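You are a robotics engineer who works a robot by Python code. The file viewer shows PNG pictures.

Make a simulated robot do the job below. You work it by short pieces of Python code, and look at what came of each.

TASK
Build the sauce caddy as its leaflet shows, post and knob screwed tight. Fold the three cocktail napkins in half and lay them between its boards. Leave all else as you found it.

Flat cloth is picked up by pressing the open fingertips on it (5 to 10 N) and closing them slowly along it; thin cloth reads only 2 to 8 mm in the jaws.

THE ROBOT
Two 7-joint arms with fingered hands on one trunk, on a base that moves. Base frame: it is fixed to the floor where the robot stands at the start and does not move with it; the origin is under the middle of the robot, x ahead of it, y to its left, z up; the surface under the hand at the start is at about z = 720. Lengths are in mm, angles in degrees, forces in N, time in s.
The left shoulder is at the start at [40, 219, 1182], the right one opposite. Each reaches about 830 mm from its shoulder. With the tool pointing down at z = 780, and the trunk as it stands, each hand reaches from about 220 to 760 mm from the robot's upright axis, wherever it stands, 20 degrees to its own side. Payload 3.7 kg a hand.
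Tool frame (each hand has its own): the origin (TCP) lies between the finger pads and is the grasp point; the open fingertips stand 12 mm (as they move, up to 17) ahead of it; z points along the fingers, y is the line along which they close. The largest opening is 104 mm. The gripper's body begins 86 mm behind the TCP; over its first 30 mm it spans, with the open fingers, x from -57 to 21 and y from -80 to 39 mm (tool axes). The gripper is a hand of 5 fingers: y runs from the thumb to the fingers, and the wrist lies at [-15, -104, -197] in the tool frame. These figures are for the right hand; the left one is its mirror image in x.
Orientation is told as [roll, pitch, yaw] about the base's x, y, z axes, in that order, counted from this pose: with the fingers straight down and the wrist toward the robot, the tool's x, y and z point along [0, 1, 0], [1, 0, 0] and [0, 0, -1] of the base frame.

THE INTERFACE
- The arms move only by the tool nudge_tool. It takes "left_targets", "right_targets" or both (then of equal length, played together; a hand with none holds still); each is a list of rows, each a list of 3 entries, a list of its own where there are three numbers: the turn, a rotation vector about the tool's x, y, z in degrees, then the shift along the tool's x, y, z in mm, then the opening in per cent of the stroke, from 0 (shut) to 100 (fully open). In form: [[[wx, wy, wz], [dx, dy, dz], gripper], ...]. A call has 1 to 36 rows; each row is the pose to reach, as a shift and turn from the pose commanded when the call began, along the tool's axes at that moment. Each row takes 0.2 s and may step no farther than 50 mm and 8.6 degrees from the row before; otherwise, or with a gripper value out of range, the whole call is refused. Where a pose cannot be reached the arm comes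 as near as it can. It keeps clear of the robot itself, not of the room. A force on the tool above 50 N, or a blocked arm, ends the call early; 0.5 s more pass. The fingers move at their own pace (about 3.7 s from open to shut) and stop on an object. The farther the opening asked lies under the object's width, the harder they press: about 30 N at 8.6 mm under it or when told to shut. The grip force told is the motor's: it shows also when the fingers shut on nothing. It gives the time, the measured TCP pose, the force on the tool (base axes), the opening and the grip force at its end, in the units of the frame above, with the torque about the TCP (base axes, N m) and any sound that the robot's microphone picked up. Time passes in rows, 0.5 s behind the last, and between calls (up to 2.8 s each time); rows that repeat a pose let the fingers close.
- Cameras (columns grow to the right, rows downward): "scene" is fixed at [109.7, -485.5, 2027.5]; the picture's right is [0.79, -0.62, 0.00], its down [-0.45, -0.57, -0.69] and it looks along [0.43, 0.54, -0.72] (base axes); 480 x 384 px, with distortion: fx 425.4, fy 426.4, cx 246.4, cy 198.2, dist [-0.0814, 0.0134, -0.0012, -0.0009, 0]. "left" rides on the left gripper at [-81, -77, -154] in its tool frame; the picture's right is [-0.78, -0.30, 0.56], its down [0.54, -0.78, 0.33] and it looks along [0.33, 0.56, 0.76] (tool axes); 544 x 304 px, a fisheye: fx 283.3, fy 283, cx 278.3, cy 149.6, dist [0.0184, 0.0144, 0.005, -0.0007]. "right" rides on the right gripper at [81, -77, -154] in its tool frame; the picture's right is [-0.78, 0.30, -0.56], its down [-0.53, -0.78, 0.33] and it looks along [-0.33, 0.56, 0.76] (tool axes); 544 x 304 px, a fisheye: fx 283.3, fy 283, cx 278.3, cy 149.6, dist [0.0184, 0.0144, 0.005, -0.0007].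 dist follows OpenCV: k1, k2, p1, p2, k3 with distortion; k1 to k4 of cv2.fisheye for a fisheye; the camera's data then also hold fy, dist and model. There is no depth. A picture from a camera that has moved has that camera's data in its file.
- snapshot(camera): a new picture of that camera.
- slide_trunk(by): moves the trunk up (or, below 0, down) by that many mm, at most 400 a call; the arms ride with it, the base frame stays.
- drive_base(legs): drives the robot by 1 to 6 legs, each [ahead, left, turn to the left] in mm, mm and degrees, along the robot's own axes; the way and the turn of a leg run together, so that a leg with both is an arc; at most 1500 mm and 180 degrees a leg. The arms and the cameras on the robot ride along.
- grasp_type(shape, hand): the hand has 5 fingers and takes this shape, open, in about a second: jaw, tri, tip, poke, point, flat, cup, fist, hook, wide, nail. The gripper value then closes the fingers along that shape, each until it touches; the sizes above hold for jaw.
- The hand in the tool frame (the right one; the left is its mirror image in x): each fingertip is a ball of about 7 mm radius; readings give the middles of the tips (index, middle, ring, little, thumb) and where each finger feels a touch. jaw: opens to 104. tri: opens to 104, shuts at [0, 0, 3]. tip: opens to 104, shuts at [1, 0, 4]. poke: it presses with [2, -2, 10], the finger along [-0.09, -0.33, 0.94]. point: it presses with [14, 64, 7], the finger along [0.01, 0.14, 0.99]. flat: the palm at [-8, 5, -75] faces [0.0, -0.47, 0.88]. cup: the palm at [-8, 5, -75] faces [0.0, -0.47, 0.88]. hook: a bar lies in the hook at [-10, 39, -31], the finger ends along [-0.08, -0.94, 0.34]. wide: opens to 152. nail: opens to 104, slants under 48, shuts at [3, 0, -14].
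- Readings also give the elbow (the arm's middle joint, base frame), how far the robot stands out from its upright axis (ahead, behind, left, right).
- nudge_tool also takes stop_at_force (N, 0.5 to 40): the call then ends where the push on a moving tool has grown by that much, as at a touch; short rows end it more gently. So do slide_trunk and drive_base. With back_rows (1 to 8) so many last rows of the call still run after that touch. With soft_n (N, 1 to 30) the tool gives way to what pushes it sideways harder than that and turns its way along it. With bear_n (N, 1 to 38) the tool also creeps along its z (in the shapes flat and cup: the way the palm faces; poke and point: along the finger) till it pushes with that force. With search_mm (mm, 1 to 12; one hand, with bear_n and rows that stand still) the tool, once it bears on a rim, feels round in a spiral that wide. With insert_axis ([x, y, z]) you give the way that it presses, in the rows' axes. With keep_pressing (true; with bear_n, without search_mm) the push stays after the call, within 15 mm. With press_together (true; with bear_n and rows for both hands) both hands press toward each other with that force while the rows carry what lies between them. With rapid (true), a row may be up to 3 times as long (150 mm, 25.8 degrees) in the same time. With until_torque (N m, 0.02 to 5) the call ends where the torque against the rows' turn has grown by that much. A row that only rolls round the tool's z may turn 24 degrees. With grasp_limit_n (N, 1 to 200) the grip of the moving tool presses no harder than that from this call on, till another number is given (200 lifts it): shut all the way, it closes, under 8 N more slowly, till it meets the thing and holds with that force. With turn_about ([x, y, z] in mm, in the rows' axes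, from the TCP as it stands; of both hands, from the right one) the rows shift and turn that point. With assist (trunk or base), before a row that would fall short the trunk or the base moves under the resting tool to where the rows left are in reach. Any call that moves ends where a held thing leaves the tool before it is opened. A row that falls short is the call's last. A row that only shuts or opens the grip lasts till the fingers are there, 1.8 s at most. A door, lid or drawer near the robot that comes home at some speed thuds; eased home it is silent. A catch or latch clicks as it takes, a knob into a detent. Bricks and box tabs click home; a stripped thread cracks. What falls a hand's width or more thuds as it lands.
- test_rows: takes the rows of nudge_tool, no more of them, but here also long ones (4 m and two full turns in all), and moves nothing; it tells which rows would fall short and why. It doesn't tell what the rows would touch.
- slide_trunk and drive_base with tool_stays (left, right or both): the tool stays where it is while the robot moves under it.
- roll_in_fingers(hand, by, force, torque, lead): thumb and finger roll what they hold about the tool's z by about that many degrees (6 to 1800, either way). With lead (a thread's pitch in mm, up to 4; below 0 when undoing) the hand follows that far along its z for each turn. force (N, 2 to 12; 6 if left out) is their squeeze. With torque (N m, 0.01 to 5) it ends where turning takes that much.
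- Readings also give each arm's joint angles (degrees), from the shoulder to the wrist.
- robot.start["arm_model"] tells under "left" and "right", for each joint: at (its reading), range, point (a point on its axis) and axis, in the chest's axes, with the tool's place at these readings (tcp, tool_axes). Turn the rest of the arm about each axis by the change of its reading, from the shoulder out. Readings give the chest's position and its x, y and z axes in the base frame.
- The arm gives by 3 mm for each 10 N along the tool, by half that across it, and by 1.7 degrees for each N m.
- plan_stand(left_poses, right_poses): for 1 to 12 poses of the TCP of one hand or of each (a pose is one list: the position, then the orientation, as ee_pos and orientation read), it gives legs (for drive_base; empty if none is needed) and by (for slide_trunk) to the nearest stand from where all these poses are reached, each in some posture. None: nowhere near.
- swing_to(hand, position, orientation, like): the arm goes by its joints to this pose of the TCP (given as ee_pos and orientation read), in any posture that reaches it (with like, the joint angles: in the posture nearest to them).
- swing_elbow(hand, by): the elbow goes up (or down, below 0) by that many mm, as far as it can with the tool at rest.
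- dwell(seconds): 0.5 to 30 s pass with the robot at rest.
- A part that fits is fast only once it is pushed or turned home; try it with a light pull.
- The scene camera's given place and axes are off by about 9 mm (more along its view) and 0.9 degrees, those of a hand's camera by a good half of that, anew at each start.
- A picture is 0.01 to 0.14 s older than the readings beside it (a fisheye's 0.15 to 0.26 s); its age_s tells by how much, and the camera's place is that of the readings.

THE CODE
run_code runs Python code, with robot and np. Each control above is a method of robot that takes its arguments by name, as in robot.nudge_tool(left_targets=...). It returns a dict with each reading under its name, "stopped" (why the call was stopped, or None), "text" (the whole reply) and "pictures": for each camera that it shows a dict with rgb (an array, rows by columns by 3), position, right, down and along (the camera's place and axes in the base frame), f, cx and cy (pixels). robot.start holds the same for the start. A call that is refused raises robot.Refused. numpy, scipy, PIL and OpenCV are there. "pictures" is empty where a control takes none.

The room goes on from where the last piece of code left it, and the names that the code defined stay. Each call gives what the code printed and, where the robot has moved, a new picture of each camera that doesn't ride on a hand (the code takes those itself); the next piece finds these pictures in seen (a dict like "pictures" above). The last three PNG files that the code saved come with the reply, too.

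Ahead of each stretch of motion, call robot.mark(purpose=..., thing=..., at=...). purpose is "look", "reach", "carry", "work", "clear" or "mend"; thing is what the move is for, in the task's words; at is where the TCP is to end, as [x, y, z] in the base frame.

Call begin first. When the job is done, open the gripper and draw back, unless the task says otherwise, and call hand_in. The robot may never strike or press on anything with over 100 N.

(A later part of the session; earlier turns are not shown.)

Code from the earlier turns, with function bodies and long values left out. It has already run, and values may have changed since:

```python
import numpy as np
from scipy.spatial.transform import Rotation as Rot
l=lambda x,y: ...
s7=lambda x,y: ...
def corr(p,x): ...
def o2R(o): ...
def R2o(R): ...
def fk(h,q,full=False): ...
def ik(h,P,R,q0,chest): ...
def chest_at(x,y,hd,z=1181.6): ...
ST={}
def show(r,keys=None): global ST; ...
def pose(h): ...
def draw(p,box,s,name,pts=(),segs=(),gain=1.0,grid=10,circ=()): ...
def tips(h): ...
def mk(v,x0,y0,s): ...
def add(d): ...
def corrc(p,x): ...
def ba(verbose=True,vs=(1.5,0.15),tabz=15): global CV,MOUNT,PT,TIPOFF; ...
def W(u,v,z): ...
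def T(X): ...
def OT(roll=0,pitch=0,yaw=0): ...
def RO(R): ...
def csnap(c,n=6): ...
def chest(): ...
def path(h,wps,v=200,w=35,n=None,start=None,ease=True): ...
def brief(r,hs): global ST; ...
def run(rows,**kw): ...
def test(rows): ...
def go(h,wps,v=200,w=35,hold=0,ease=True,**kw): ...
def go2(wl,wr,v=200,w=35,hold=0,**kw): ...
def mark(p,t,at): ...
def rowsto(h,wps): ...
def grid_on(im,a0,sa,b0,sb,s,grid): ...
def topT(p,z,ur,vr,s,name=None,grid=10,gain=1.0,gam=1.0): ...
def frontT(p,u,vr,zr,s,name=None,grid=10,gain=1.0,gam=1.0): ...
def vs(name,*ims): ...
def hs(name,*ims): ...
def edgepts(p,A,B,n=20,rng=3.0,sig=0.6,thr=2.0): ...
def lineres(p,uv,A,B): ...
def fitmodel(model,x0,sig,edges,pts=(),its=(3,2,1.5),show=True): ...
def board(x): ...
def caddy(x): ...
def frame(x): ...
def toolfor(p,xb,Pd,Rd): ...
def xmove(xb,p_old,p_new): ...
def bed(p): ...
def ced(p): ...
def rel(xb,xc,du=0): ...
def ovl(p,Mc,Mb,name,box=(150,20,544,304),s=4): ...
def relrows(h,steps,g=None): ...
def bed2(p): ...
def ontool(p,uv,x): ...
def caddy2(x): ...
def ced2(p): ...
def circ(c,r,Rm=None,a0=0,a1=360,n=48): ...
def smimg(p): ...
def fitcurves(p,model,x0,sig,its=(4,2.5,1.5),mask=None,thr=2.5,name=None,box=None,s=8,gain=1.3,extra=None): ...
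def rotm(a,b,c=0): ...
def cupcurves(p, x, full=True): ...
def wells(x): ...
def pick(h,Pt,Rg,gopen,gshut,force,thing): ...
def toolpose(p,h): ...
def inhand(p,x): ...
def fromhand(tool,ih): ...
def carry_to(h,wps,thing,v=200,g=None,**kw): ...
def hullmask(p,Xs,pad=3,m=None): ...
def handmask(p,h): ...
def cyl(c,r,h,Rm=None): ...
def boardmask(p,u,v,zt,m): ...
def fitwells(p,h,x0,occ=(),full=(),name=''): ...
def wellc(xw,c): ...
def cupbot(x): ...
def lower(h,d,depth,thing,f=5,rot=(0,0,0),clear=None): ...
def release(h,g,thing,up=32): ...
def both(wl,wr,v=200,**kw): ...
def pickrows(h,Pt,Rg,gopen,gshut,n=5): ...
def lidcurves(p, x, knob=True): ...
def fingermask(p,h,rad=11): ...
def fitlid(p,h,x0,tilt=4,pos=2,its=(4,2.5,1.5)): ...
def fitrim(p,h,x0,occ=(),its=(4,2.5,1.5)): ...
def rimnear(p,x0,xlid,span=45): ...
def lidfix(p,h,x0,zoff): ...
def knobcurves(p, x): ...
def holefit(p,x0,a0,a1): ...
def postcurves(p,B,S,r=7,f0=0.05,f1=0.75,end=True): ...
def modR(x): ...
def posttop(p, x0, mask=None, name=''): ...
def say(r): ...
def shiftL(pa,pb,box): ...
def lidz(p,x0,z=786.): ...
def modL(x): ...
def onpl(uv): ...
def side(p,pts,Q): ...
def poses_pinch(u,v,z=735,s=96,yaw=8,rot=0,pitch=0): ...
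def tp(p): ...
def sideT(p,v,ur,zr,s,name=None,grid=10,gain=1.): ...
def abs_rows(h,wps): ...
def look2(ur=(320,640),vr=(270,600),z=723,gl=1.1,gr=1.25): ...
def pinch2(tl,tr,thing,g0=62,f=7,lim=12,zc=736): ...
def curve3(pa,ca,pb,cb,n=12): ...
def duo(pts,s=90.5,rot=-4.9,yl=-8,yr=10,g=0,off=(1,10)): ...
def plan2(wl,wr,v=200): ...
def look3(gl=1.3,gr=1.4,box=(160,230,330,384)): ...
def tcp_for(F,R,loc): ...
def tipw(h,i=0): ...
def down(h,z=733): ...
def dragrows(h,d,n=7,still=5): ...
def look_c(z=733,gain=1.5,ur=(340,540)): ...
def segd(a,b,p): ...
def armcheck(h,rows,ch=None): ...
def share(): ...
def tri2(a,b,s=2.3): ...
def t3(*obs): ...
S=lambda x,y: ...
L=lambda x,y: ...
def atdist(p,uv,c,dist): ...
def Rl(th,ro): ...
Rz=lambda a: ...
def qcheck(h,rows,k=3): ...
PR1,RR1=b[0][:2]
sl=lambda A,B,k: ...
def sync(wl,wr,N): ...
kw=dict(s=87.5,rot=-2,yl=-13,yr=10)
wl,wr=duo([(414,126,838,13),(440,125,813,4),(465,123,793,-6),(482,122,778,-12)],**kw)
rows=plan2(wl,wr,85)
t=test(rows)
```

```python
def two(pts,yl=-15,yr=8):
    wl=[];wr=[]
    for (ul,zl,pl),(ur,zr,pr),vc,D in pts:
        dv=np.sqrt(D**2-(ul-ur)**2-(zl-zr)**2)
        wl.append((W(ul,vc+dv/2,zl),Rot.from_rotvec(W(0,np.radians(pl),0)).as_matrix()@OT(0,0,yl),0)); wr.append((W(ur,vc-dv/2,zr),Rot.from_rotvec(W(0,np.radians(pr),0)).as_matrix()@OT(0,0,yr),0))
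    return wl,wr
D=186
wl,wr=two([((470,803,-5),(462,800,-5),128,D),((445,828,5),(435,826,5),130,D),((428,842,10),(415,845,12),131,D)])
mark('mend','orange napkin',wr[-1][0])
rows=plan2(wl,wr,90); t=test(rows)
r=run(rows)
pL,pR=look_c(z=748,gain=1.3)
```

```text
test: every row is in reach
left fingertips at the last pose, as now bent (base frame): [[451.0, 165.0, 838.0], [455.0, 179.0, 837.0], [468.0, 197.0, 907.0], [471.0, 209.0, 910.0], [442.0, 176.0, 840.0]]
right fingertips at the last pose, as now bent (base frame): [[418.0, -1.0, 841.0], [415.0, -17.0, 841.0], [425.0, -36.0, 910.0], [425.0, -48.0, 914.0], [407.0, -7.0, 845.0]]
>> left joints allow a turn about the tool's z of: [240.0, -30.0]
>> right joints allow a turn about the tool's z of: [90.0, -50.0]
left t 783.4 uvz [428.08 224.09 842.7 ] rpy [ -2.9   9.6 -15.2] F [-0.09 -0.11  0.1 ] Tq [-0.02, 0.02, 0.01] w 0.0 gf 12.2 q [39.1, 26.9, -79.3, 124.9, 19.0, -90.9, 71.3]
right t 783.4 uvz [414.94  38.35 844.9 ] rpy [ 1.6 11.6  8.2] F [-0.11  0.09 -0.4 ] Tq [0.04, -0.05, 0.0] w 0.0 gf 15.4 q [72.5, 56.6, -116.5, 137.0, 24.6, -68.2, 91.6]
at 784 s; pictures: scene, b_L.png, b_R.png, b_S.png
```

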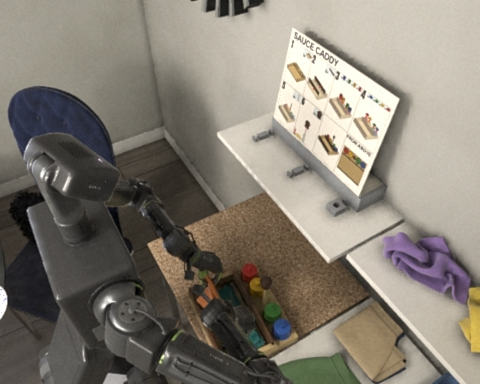

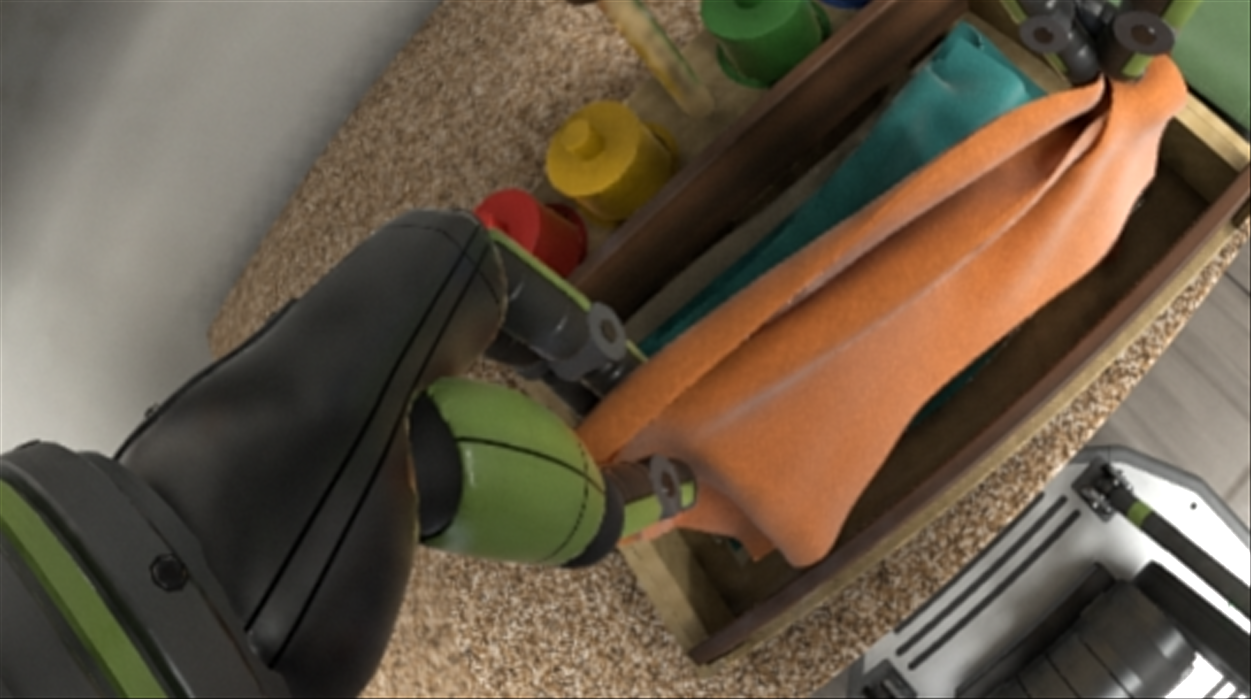

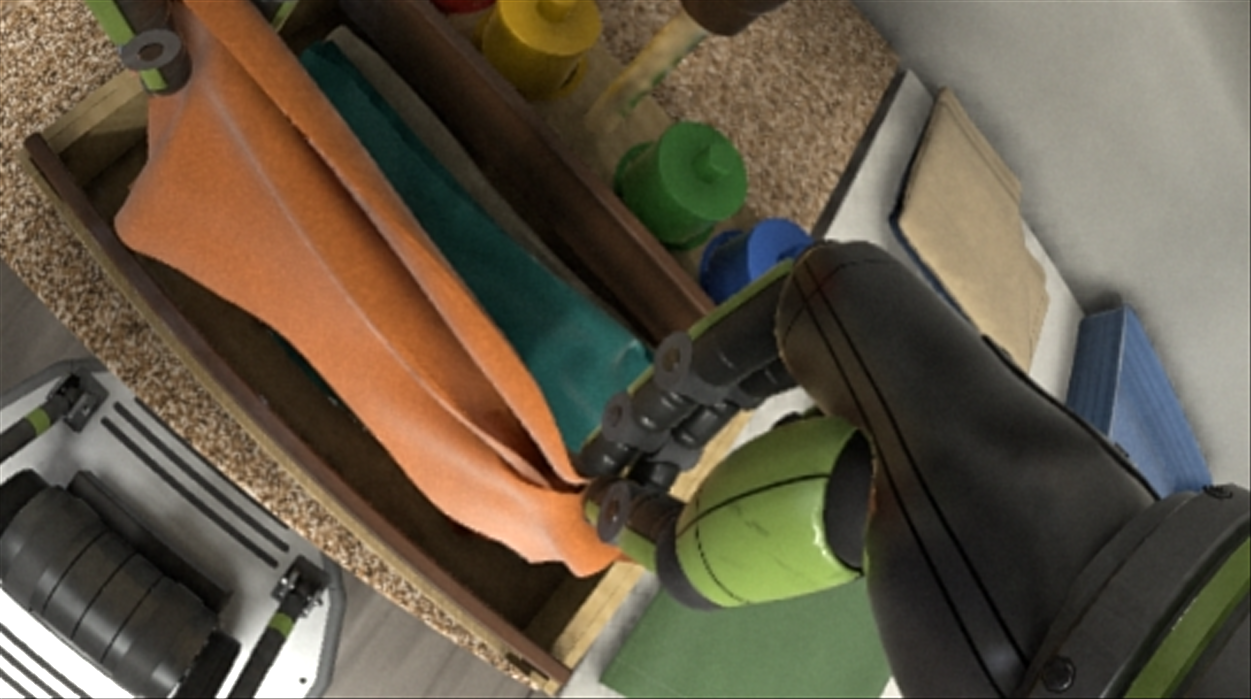

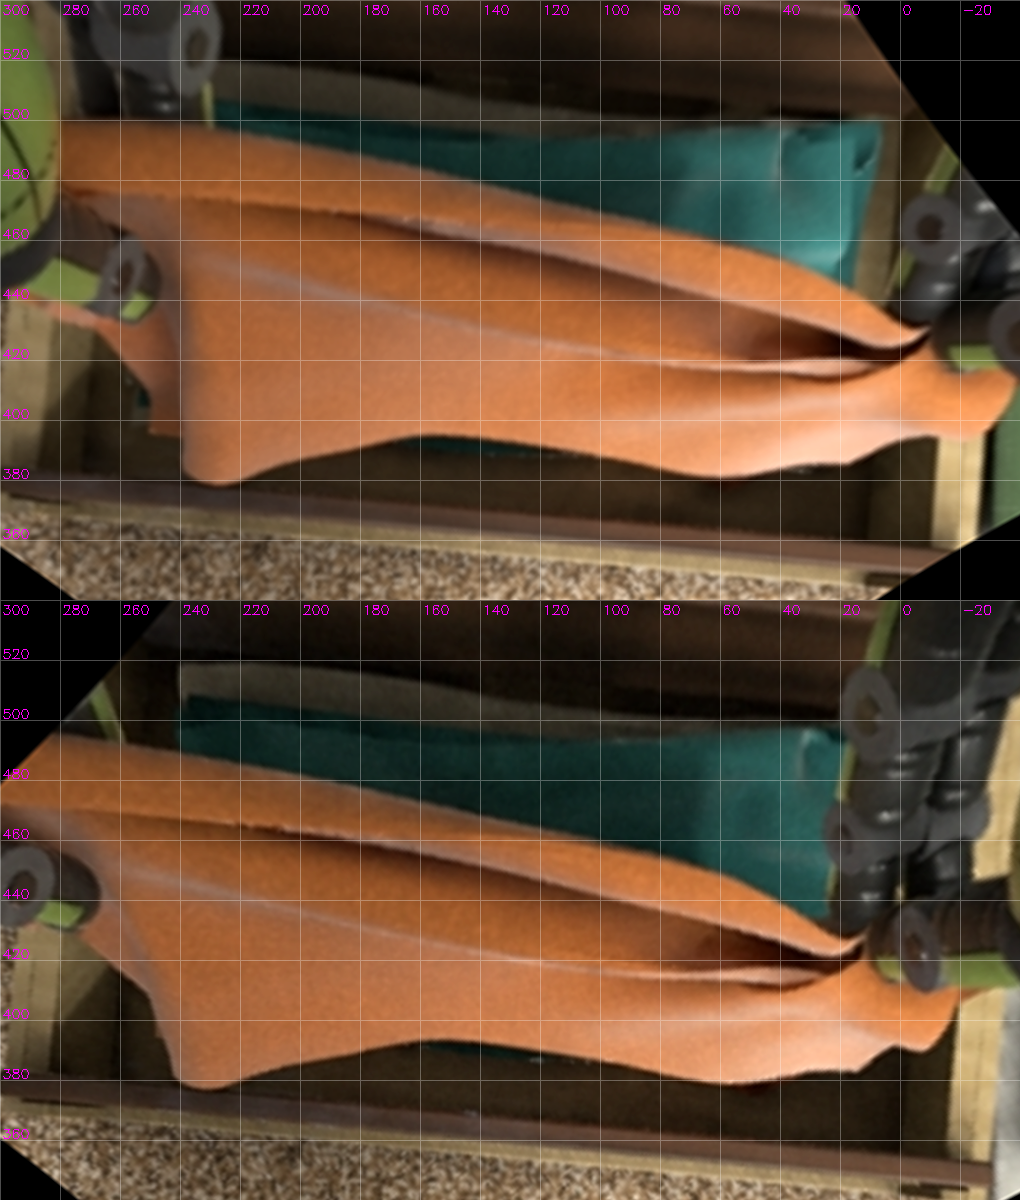

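```python
wl,wr=two([((426,820,9),(418,832,11),131,D),((426,797,7),(428,816,7),131,D),((446,780,0),(448,797,1),130,D),((468,768,-8),(467,782,-7),128,D),((485,762,-14),(480,773,-12),127,D)])
mark('carry','orange napkin',wr[-1][0])
rows=plan2(wl,wr,75); t=test(rows)
r=run(rows)
pL,pR=look_c(z=748,gain=1.3)
```

```text
test: every row is in reach
left fingertips at the last pose, as now bent (base frame): [[509.0, 154.0, 758.0], [514.0, 168.0, 758.0], [497.0, 189.0, 826.0], [498.0, 201.0, 831.0], [500.0, 165.0, 756.0]]
right fingertips at the last pose, as now bent (base frame): [[484.0, -12.0, 769.0], [481.0, -29.0, 769.0], [462.0, -45.0, 837.0], [461.0, -57.0, 841.0], [472.0, -19.0, 769.0]]
>> left joints allow a turn about the tool's z of: [90.0, -90.0]
>> right joints allow a turn about the tool's z of: [90.0, -320.0]
left t 786.2 uvz [484.53 219.95 761.8 ] rpy [  3.8 -13.7 -15.7] F [ 0.11 -0.09  0.4 ] Tq [0.0, 0.07, 0.02] w 0.0 gf 11.6 q [31.5, 25.8, -90.1, 108.1, -19.4, -73.4, 80.3]
right t 786.2 uvz [479.77  34.87 773.2 ] rpy [ -1.8 -11.8   8.4] F [ 0.31 -0.06 -0.2 ] Tq [0.03, 0.05, 0.0] w 0.0 gf 16.0 q [55.3, 50.8, -117.7, 120.5, -17.7, -67.4, 106.9]
at 786 s; pictures: scene, b_L.png, b_R.png, b_S.png
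```

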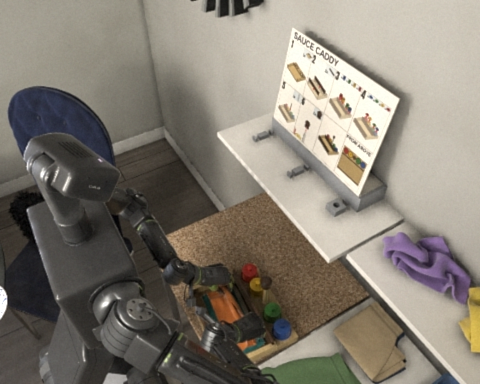

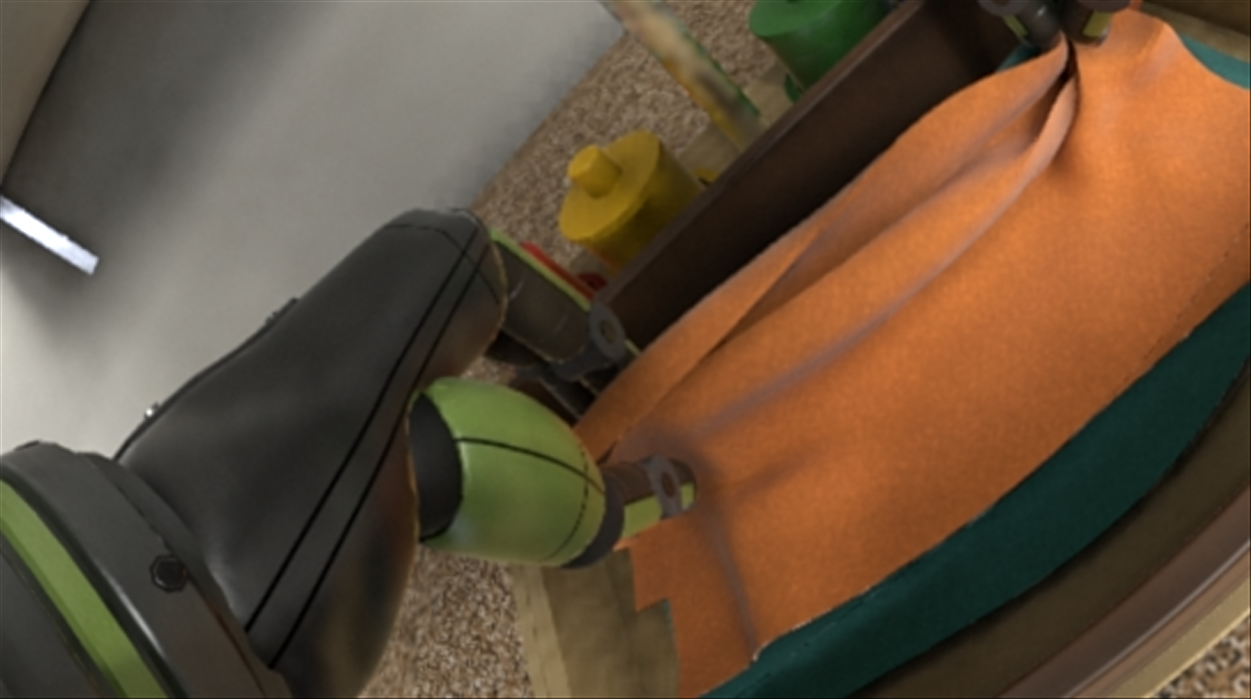

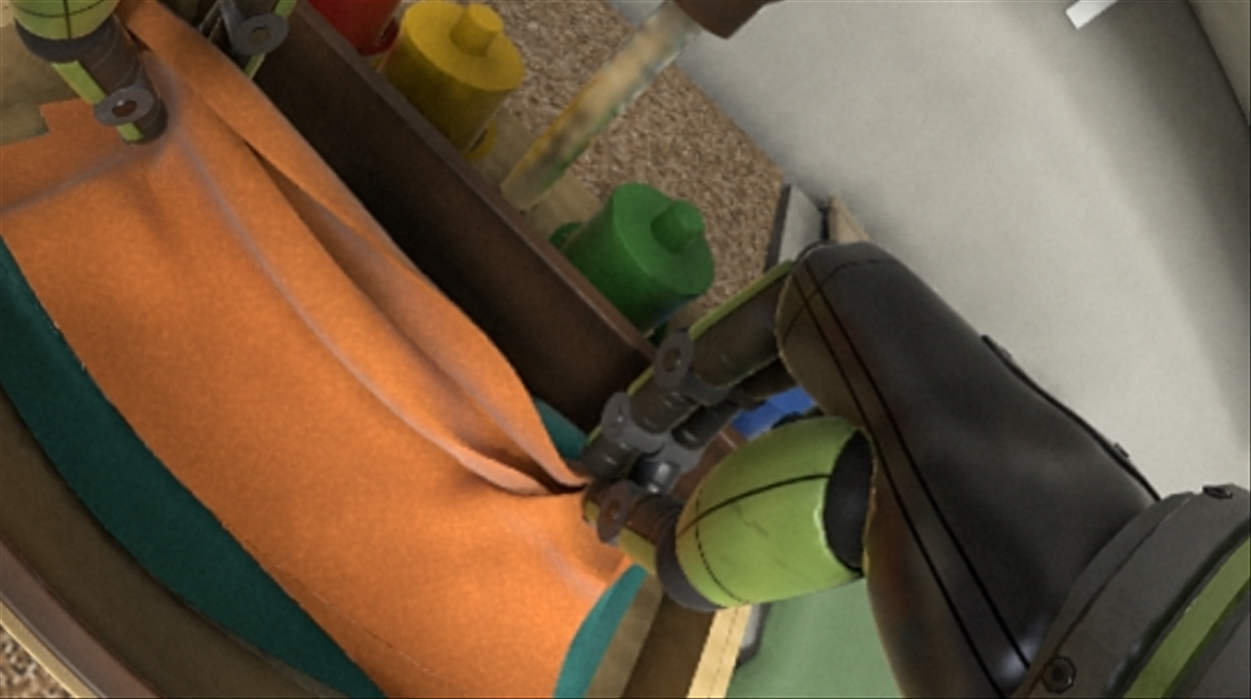

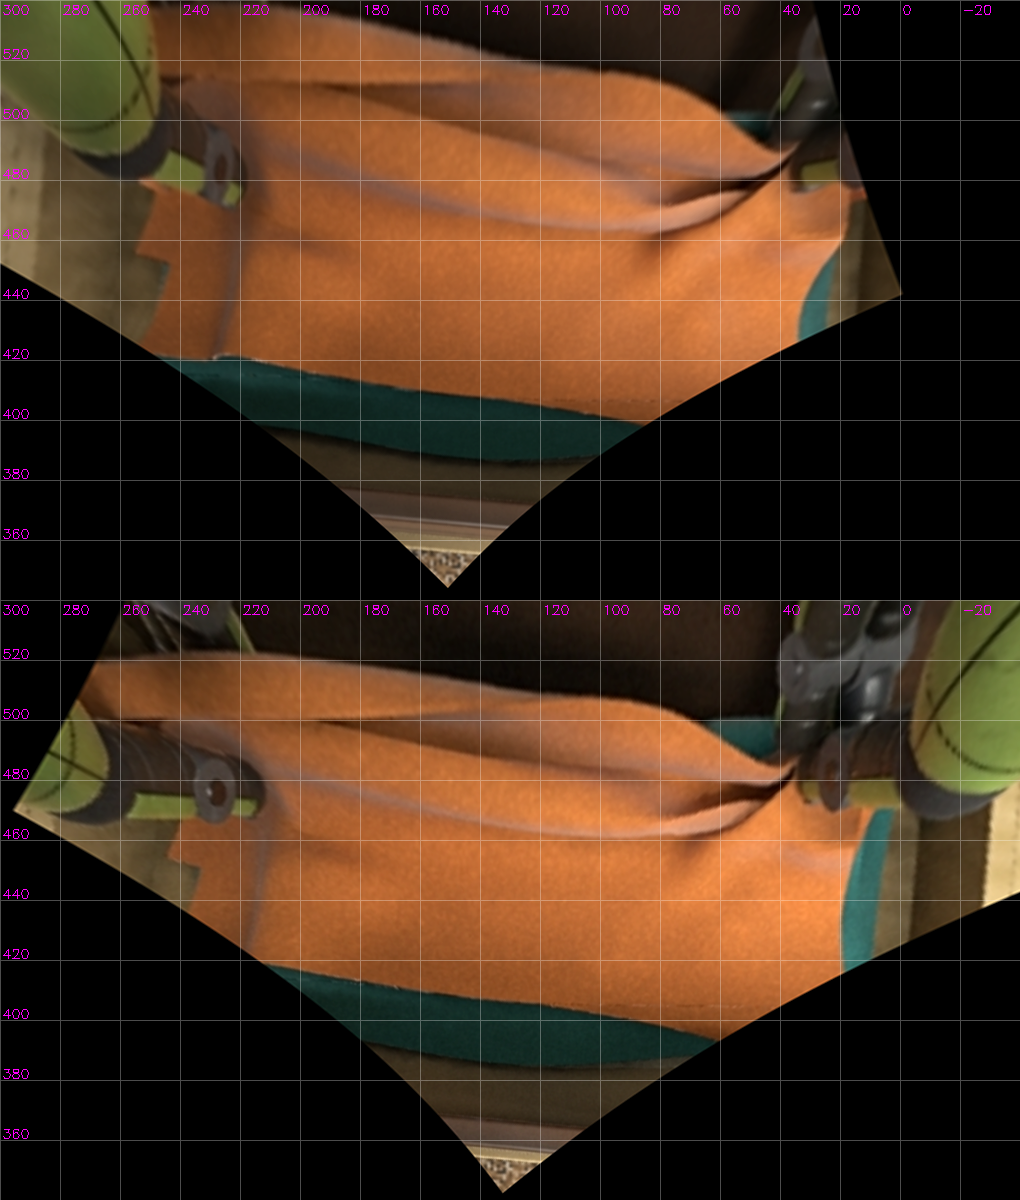

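```python
mark('work','orange napkin',pose('left')[0]+W(-15,1,-1))
r=run({'left':relrows('left',[([-3,0,0],[0,0,0],0),([-8,0,-1],[0,0,0],0),([-13,0,-1],[0,0,0],0),([-15,0,-1],[0,0,0],0)]),'right':relrows('right',[([0,0,-1],[0,0,0],0),([0,0,-2],[0,0,0],0),([0,0,-4],[0,0,0],0),([0,0,-5],[0,0,0],0)])})
pL,pR=look_c(z=748,gain=1.3)
```

```text
>> left joints allow a turn about the tool's z of: [90.0, -90.0]
>> right joints allow a turn about the tool's z of: [100.0, -320.0]
left t 787.3 uvz [469.87 220.47 760.5 ] rpy [  3.8 -13.7 -15.7] F [ 0.32 -0.16  0.4 ] Tq [0.02, 0.07, 0.01] w 0.0 gf 11.8 q [29.9, 26.1, -90.7, 109.5, -21.3, -74.7, 80.6]
right t 787.3 uvz [479.55  34.14 768.2 ] rpy [ -1.8 -11.8   8.4] F [ 0.41 -0.05 -0.1 ] Tq [0.04, 0.06, 0.01] w 0.0 gf 15.7 q [54.7, 50.5, -117.6, 119.6, -18.1, -67.0, 107.3]
at 787 s; pictures: scene, b_L.png, b_R.png, b_S.png
```

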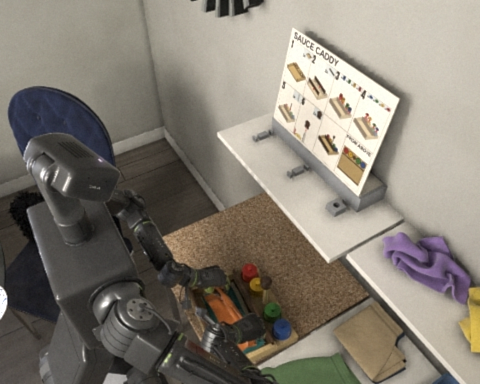

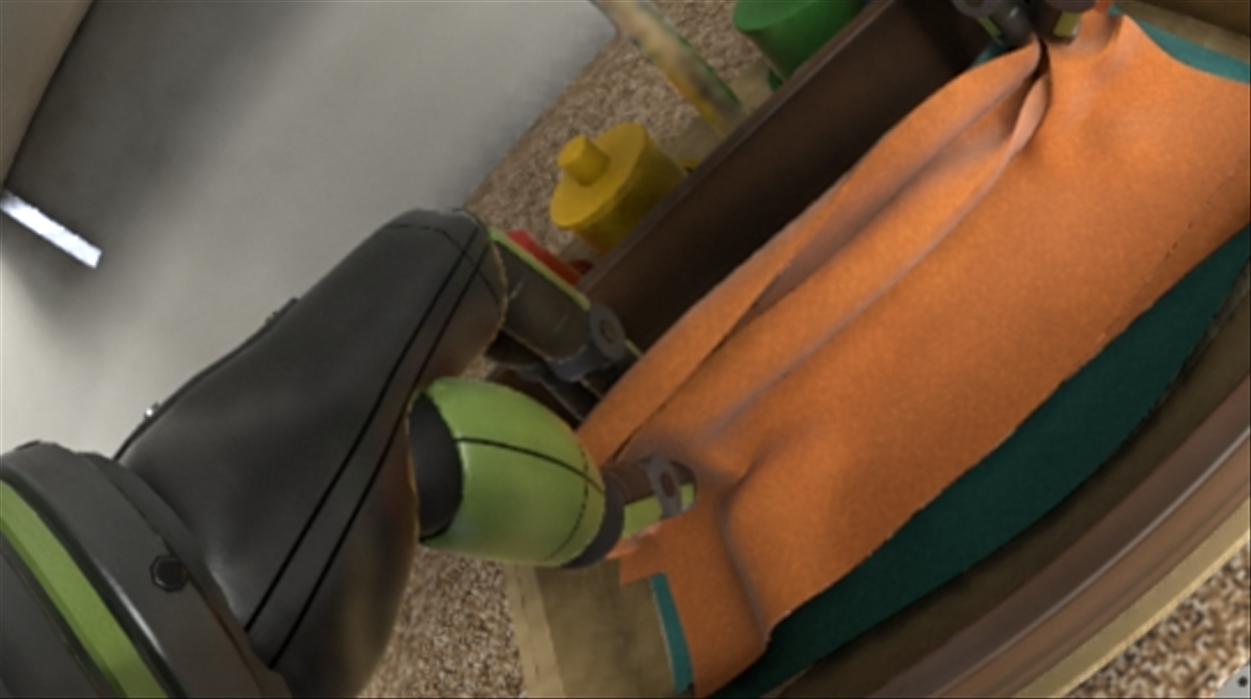

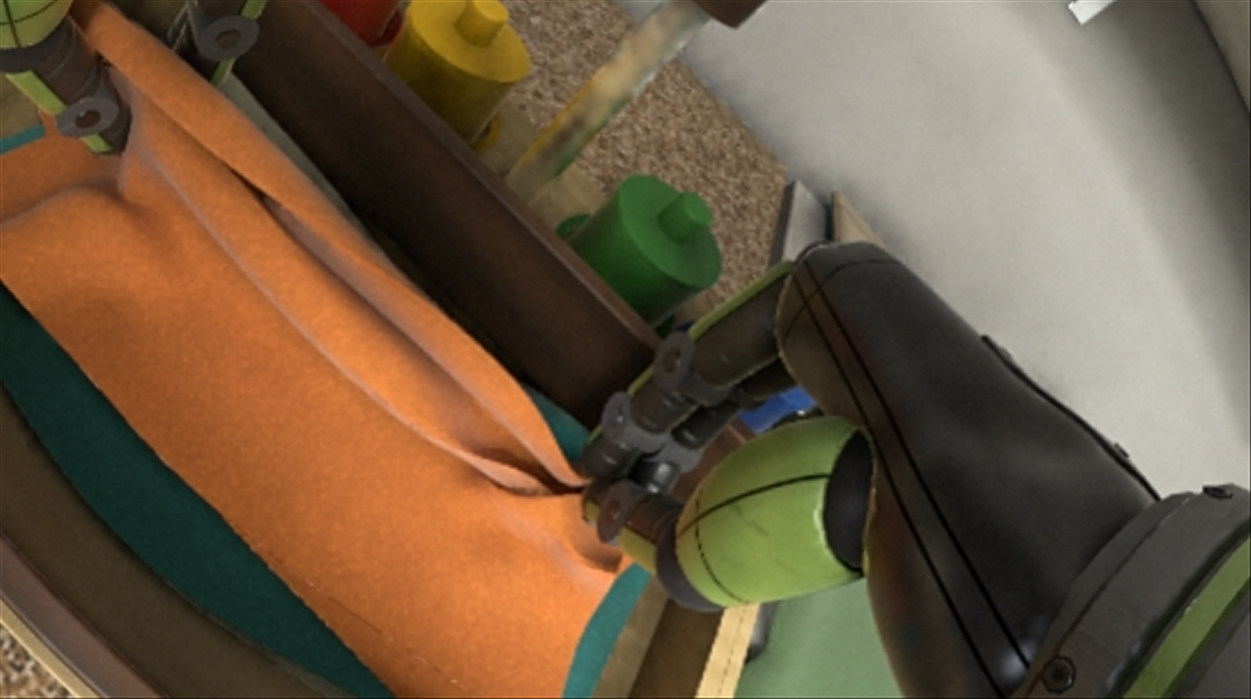

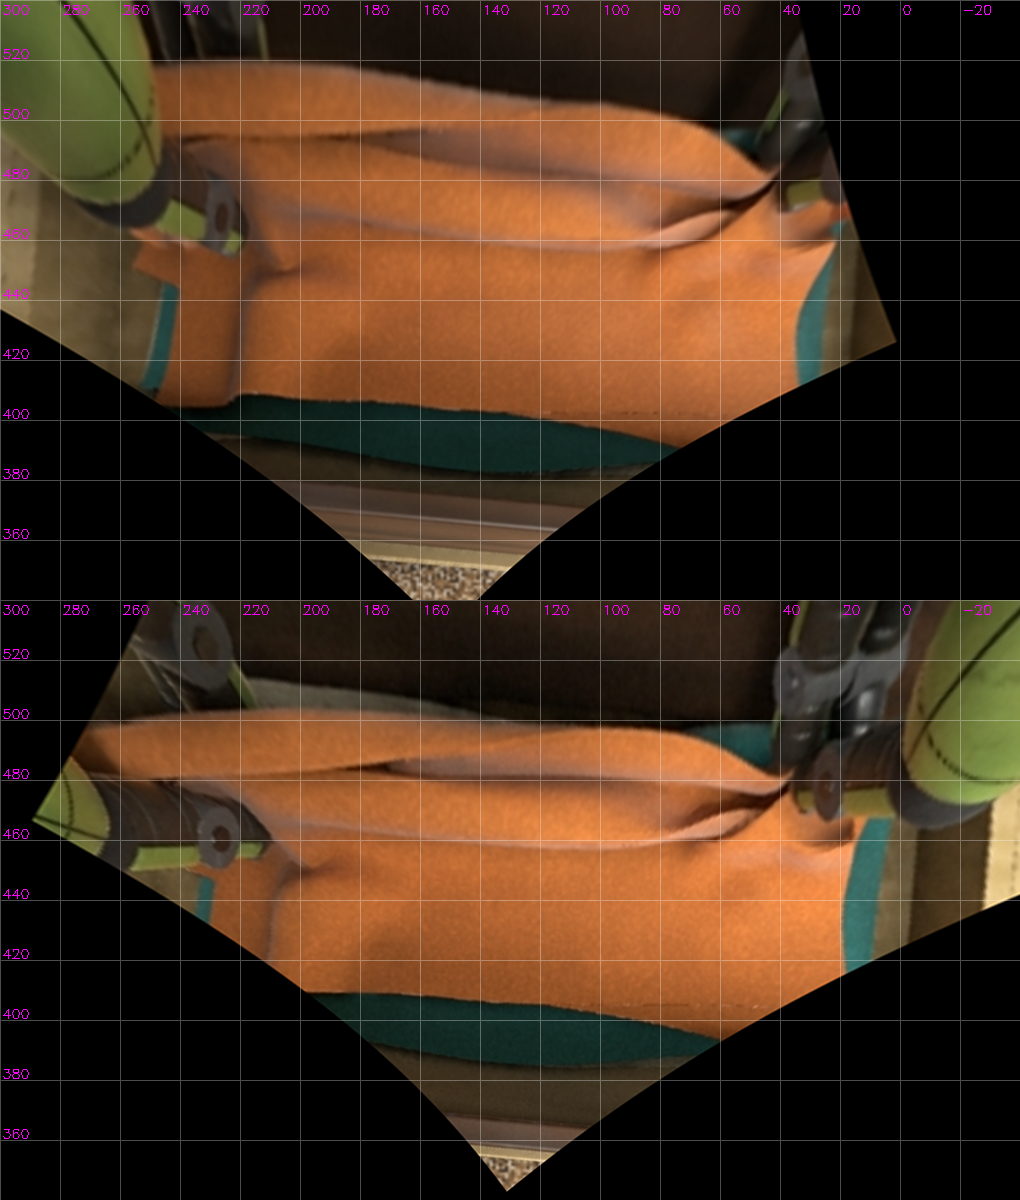

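```python
P,R=pose('left'); print(T(P))
mark('work','orange cocktail napkin',P+W(18,0,0))
k=[0.15,0.45,0.8,1.0]
rows=relrows('left',[(np.array([18,0,0])*x,[0,0,0]) for x in k])
run({'left':rows})
pL,pR=look_c(z=748,gain=1.3)
```

```text
[469.87 220.47 760.5 ]
>> left joints allow a turn about the tool's z of: [90.0, -90.0]
left t 788.5 uvz [487.67 219.81 760.5 ] rpy [  3.7 -13.6 -15.7] F [-0.16 -0.32  0.4 ] Tq [0.03, 0.04, 0.05] w 0.0 gf 11.7 q [31.3, 25.7, -89.3, 107.5, -19.2, -72.6, 79.8]
at 789 s; pictures: scene, b_L.png, b_R.png, b_S.png
```

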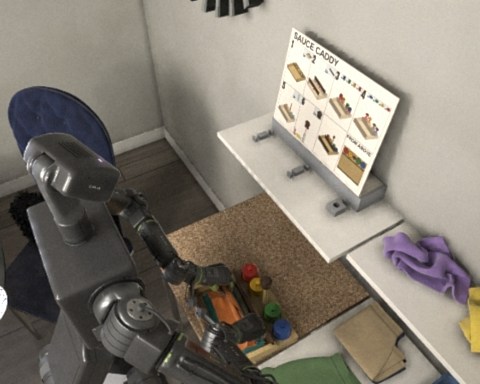

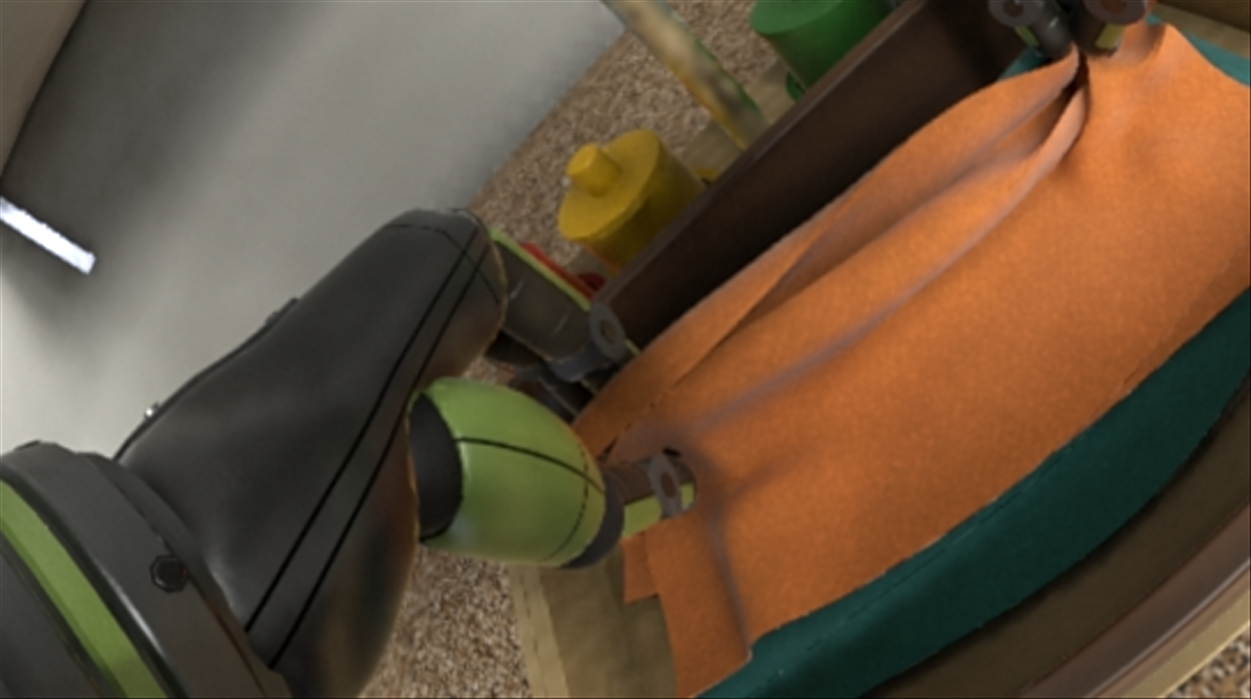

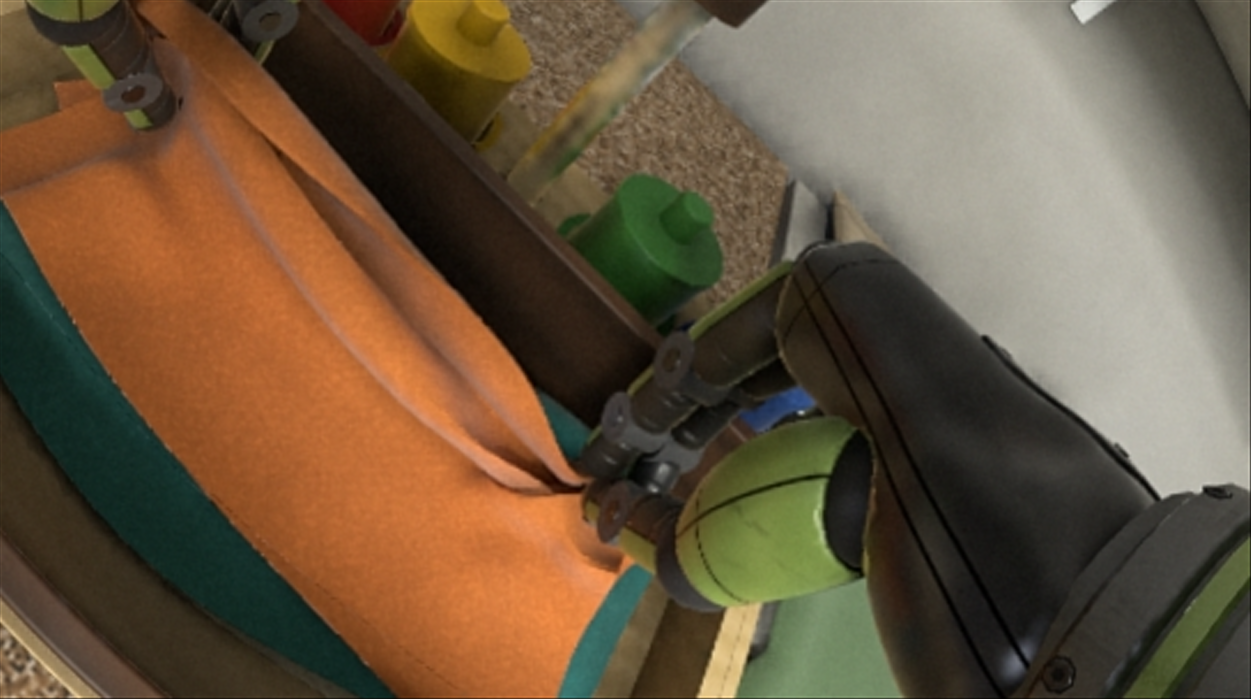

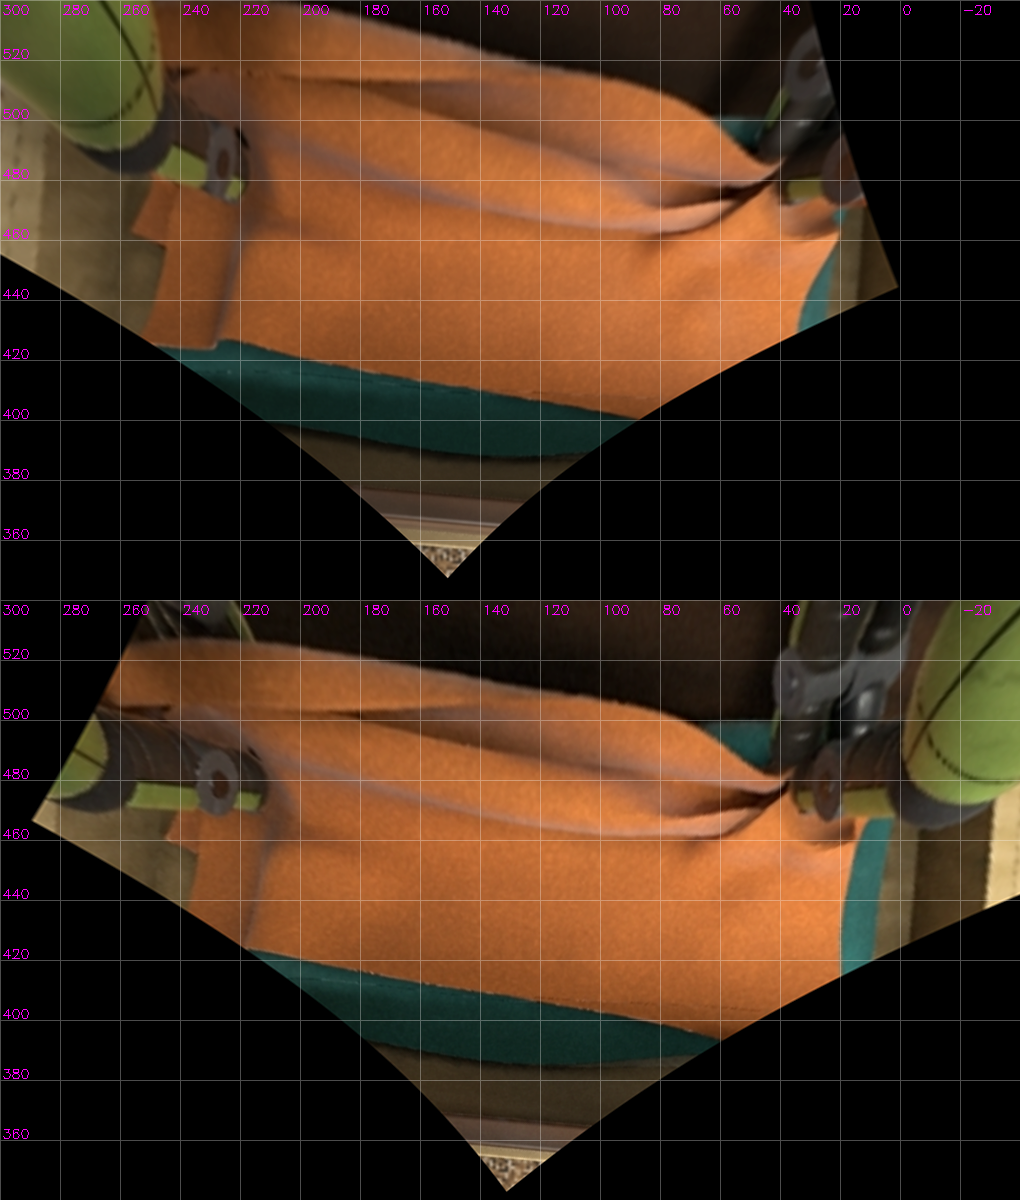

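```python
P,R=pose('left')
mark('mend','orange cocktail napkin',P)
rows=relrows('left',[([0,0,0],[0,0,0],24)])
run({'left':rows})
print([np.round(T(tipw('left',i)),1) for i in range(5)])
pL,pR=look_c(z=755,gain=1.3)
```

```text
>> left_mean force: [-0.01, -0.35, 0.4]
>> right_mean force: [0.33, -0.08, -0.06]
>> left joints allow a turn about the tool's z of: [90.0, -90.0]
left t 789.8 uvz [487.67 219.81 760.5 ] rpy [  3.7 -13.7 -15.7] F [ 0.05 -0.4   0.4 ] Tq [0.03, 0.05, 0.05] w 26.6 gf 4.5 q [31.2, 25.7, -89.3, 107.5, -19.2, -72.7, 79.8]
[array([503.9, 205.8, 760.4]), array([509. , 224.1, 761.2]), array([475.6, 245.2, 815.3]), array([473.3, 258.3, 822.1]), array([469.6, 225.3, 752.9])]
at 790 s; pictures: scene, b_L.png, b_R.png, b_S.png
```

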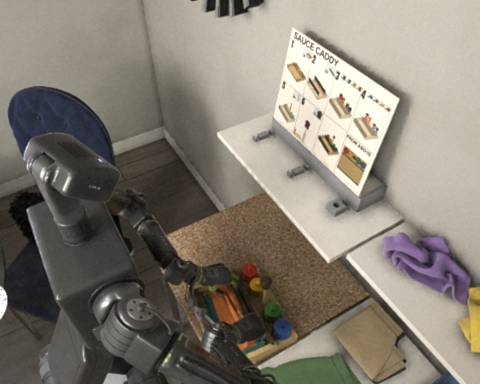

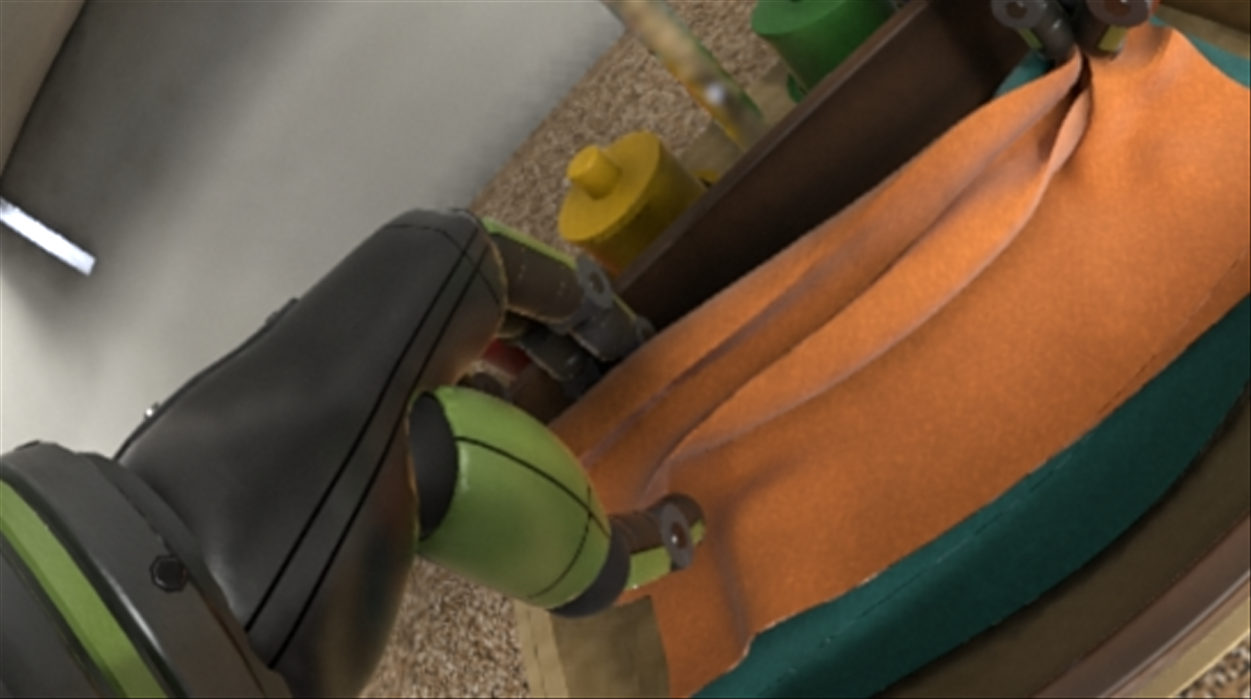

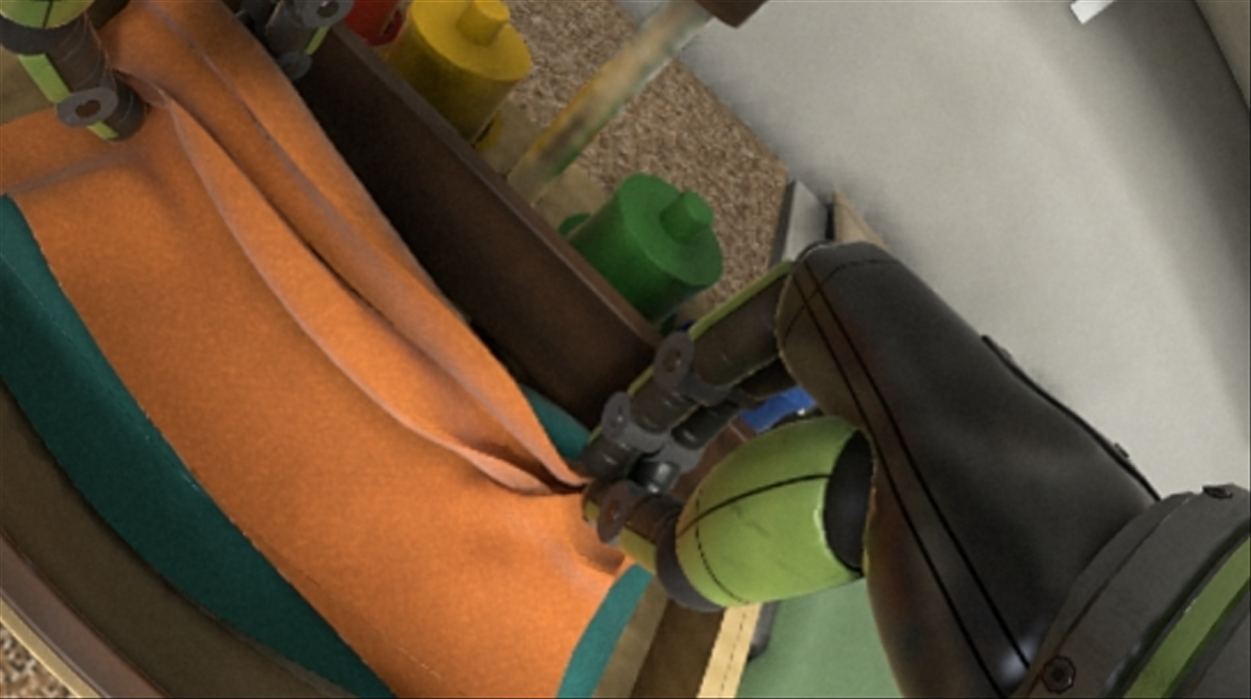

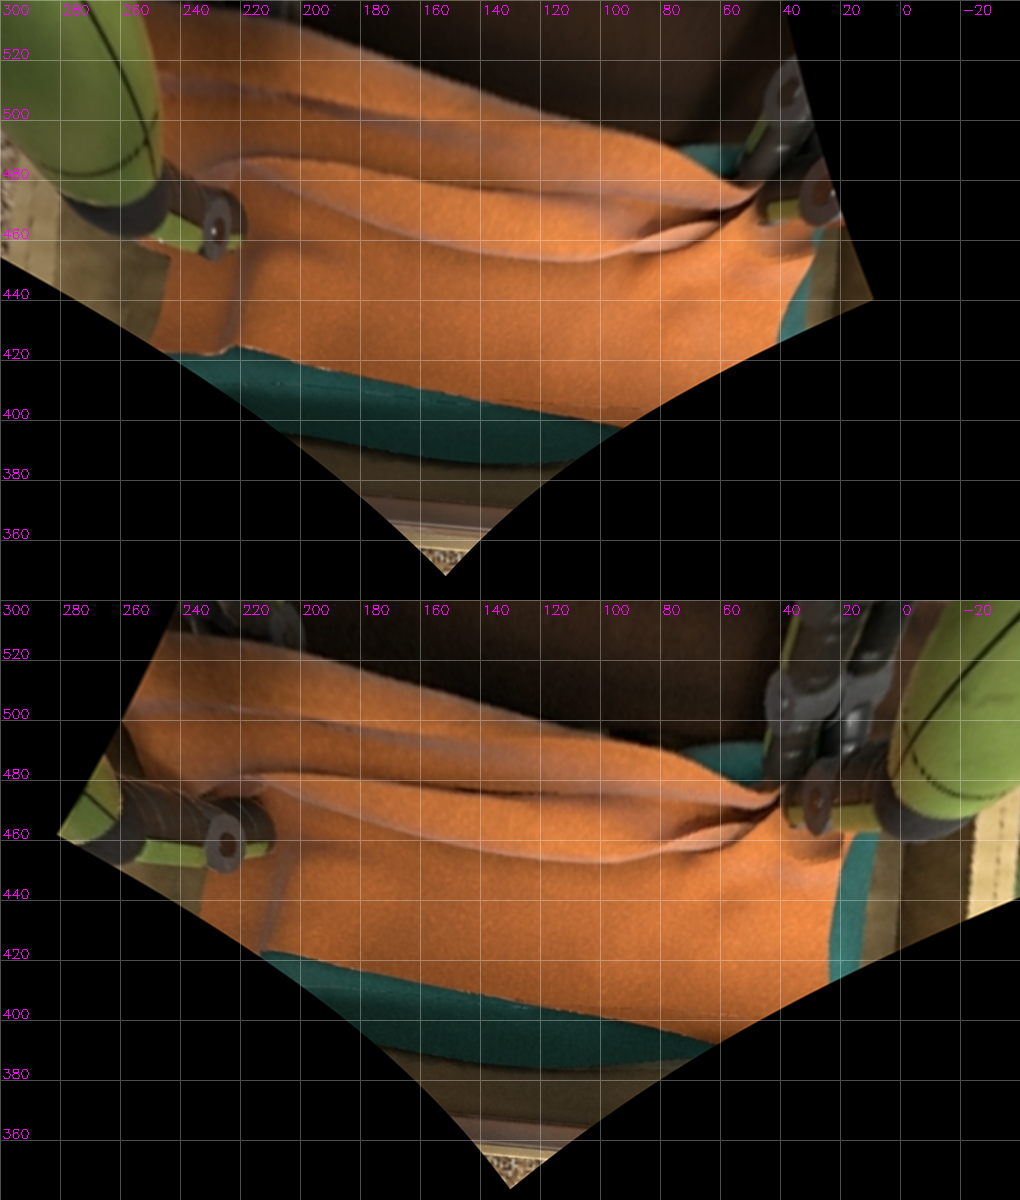

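```python
P,R=pose('left')
mark('mend','orange cocktail napkin',P+W(4,-4,44))
k=[0.12,0.35,0.65,0.9,1.0]
rows=relrows('left',[(np.array([4,-4*x,44])*x,[0,0,0],24+6*min(1,2*x)) for x in k])
run({'left':rows})
print([np.round(T(tipw('left',i)),1) for i in range(5)])
pL,pR=look_c(z=755,gain=1.3)
```

```text
>> left joints allow a turn about the tool's z of: [90.0, -80.0]
left t 791.3 uvz [492.02 216.08 805.1 ] rpy [  3.7 -13.7 -15.7] F [ 0.11 -0.09  0.4 ] Tq [0.0, 0.06, 0.01] w 28.8 gf 0.0 q [34.5, 26.0, -87.5, 114.6, -14.5, -78.8, 75.9]
[array([511.7, 201. , 805.7]), array([515.9, 219.4, 806.9]), array([478.3, 241.9, 858.1]), array([478.5, 253.4, 865.9]), array([471.8, 223. , 796.9])]
at 791 s; pictures: scene, b_L.png, b_R.png, b_S.png
```

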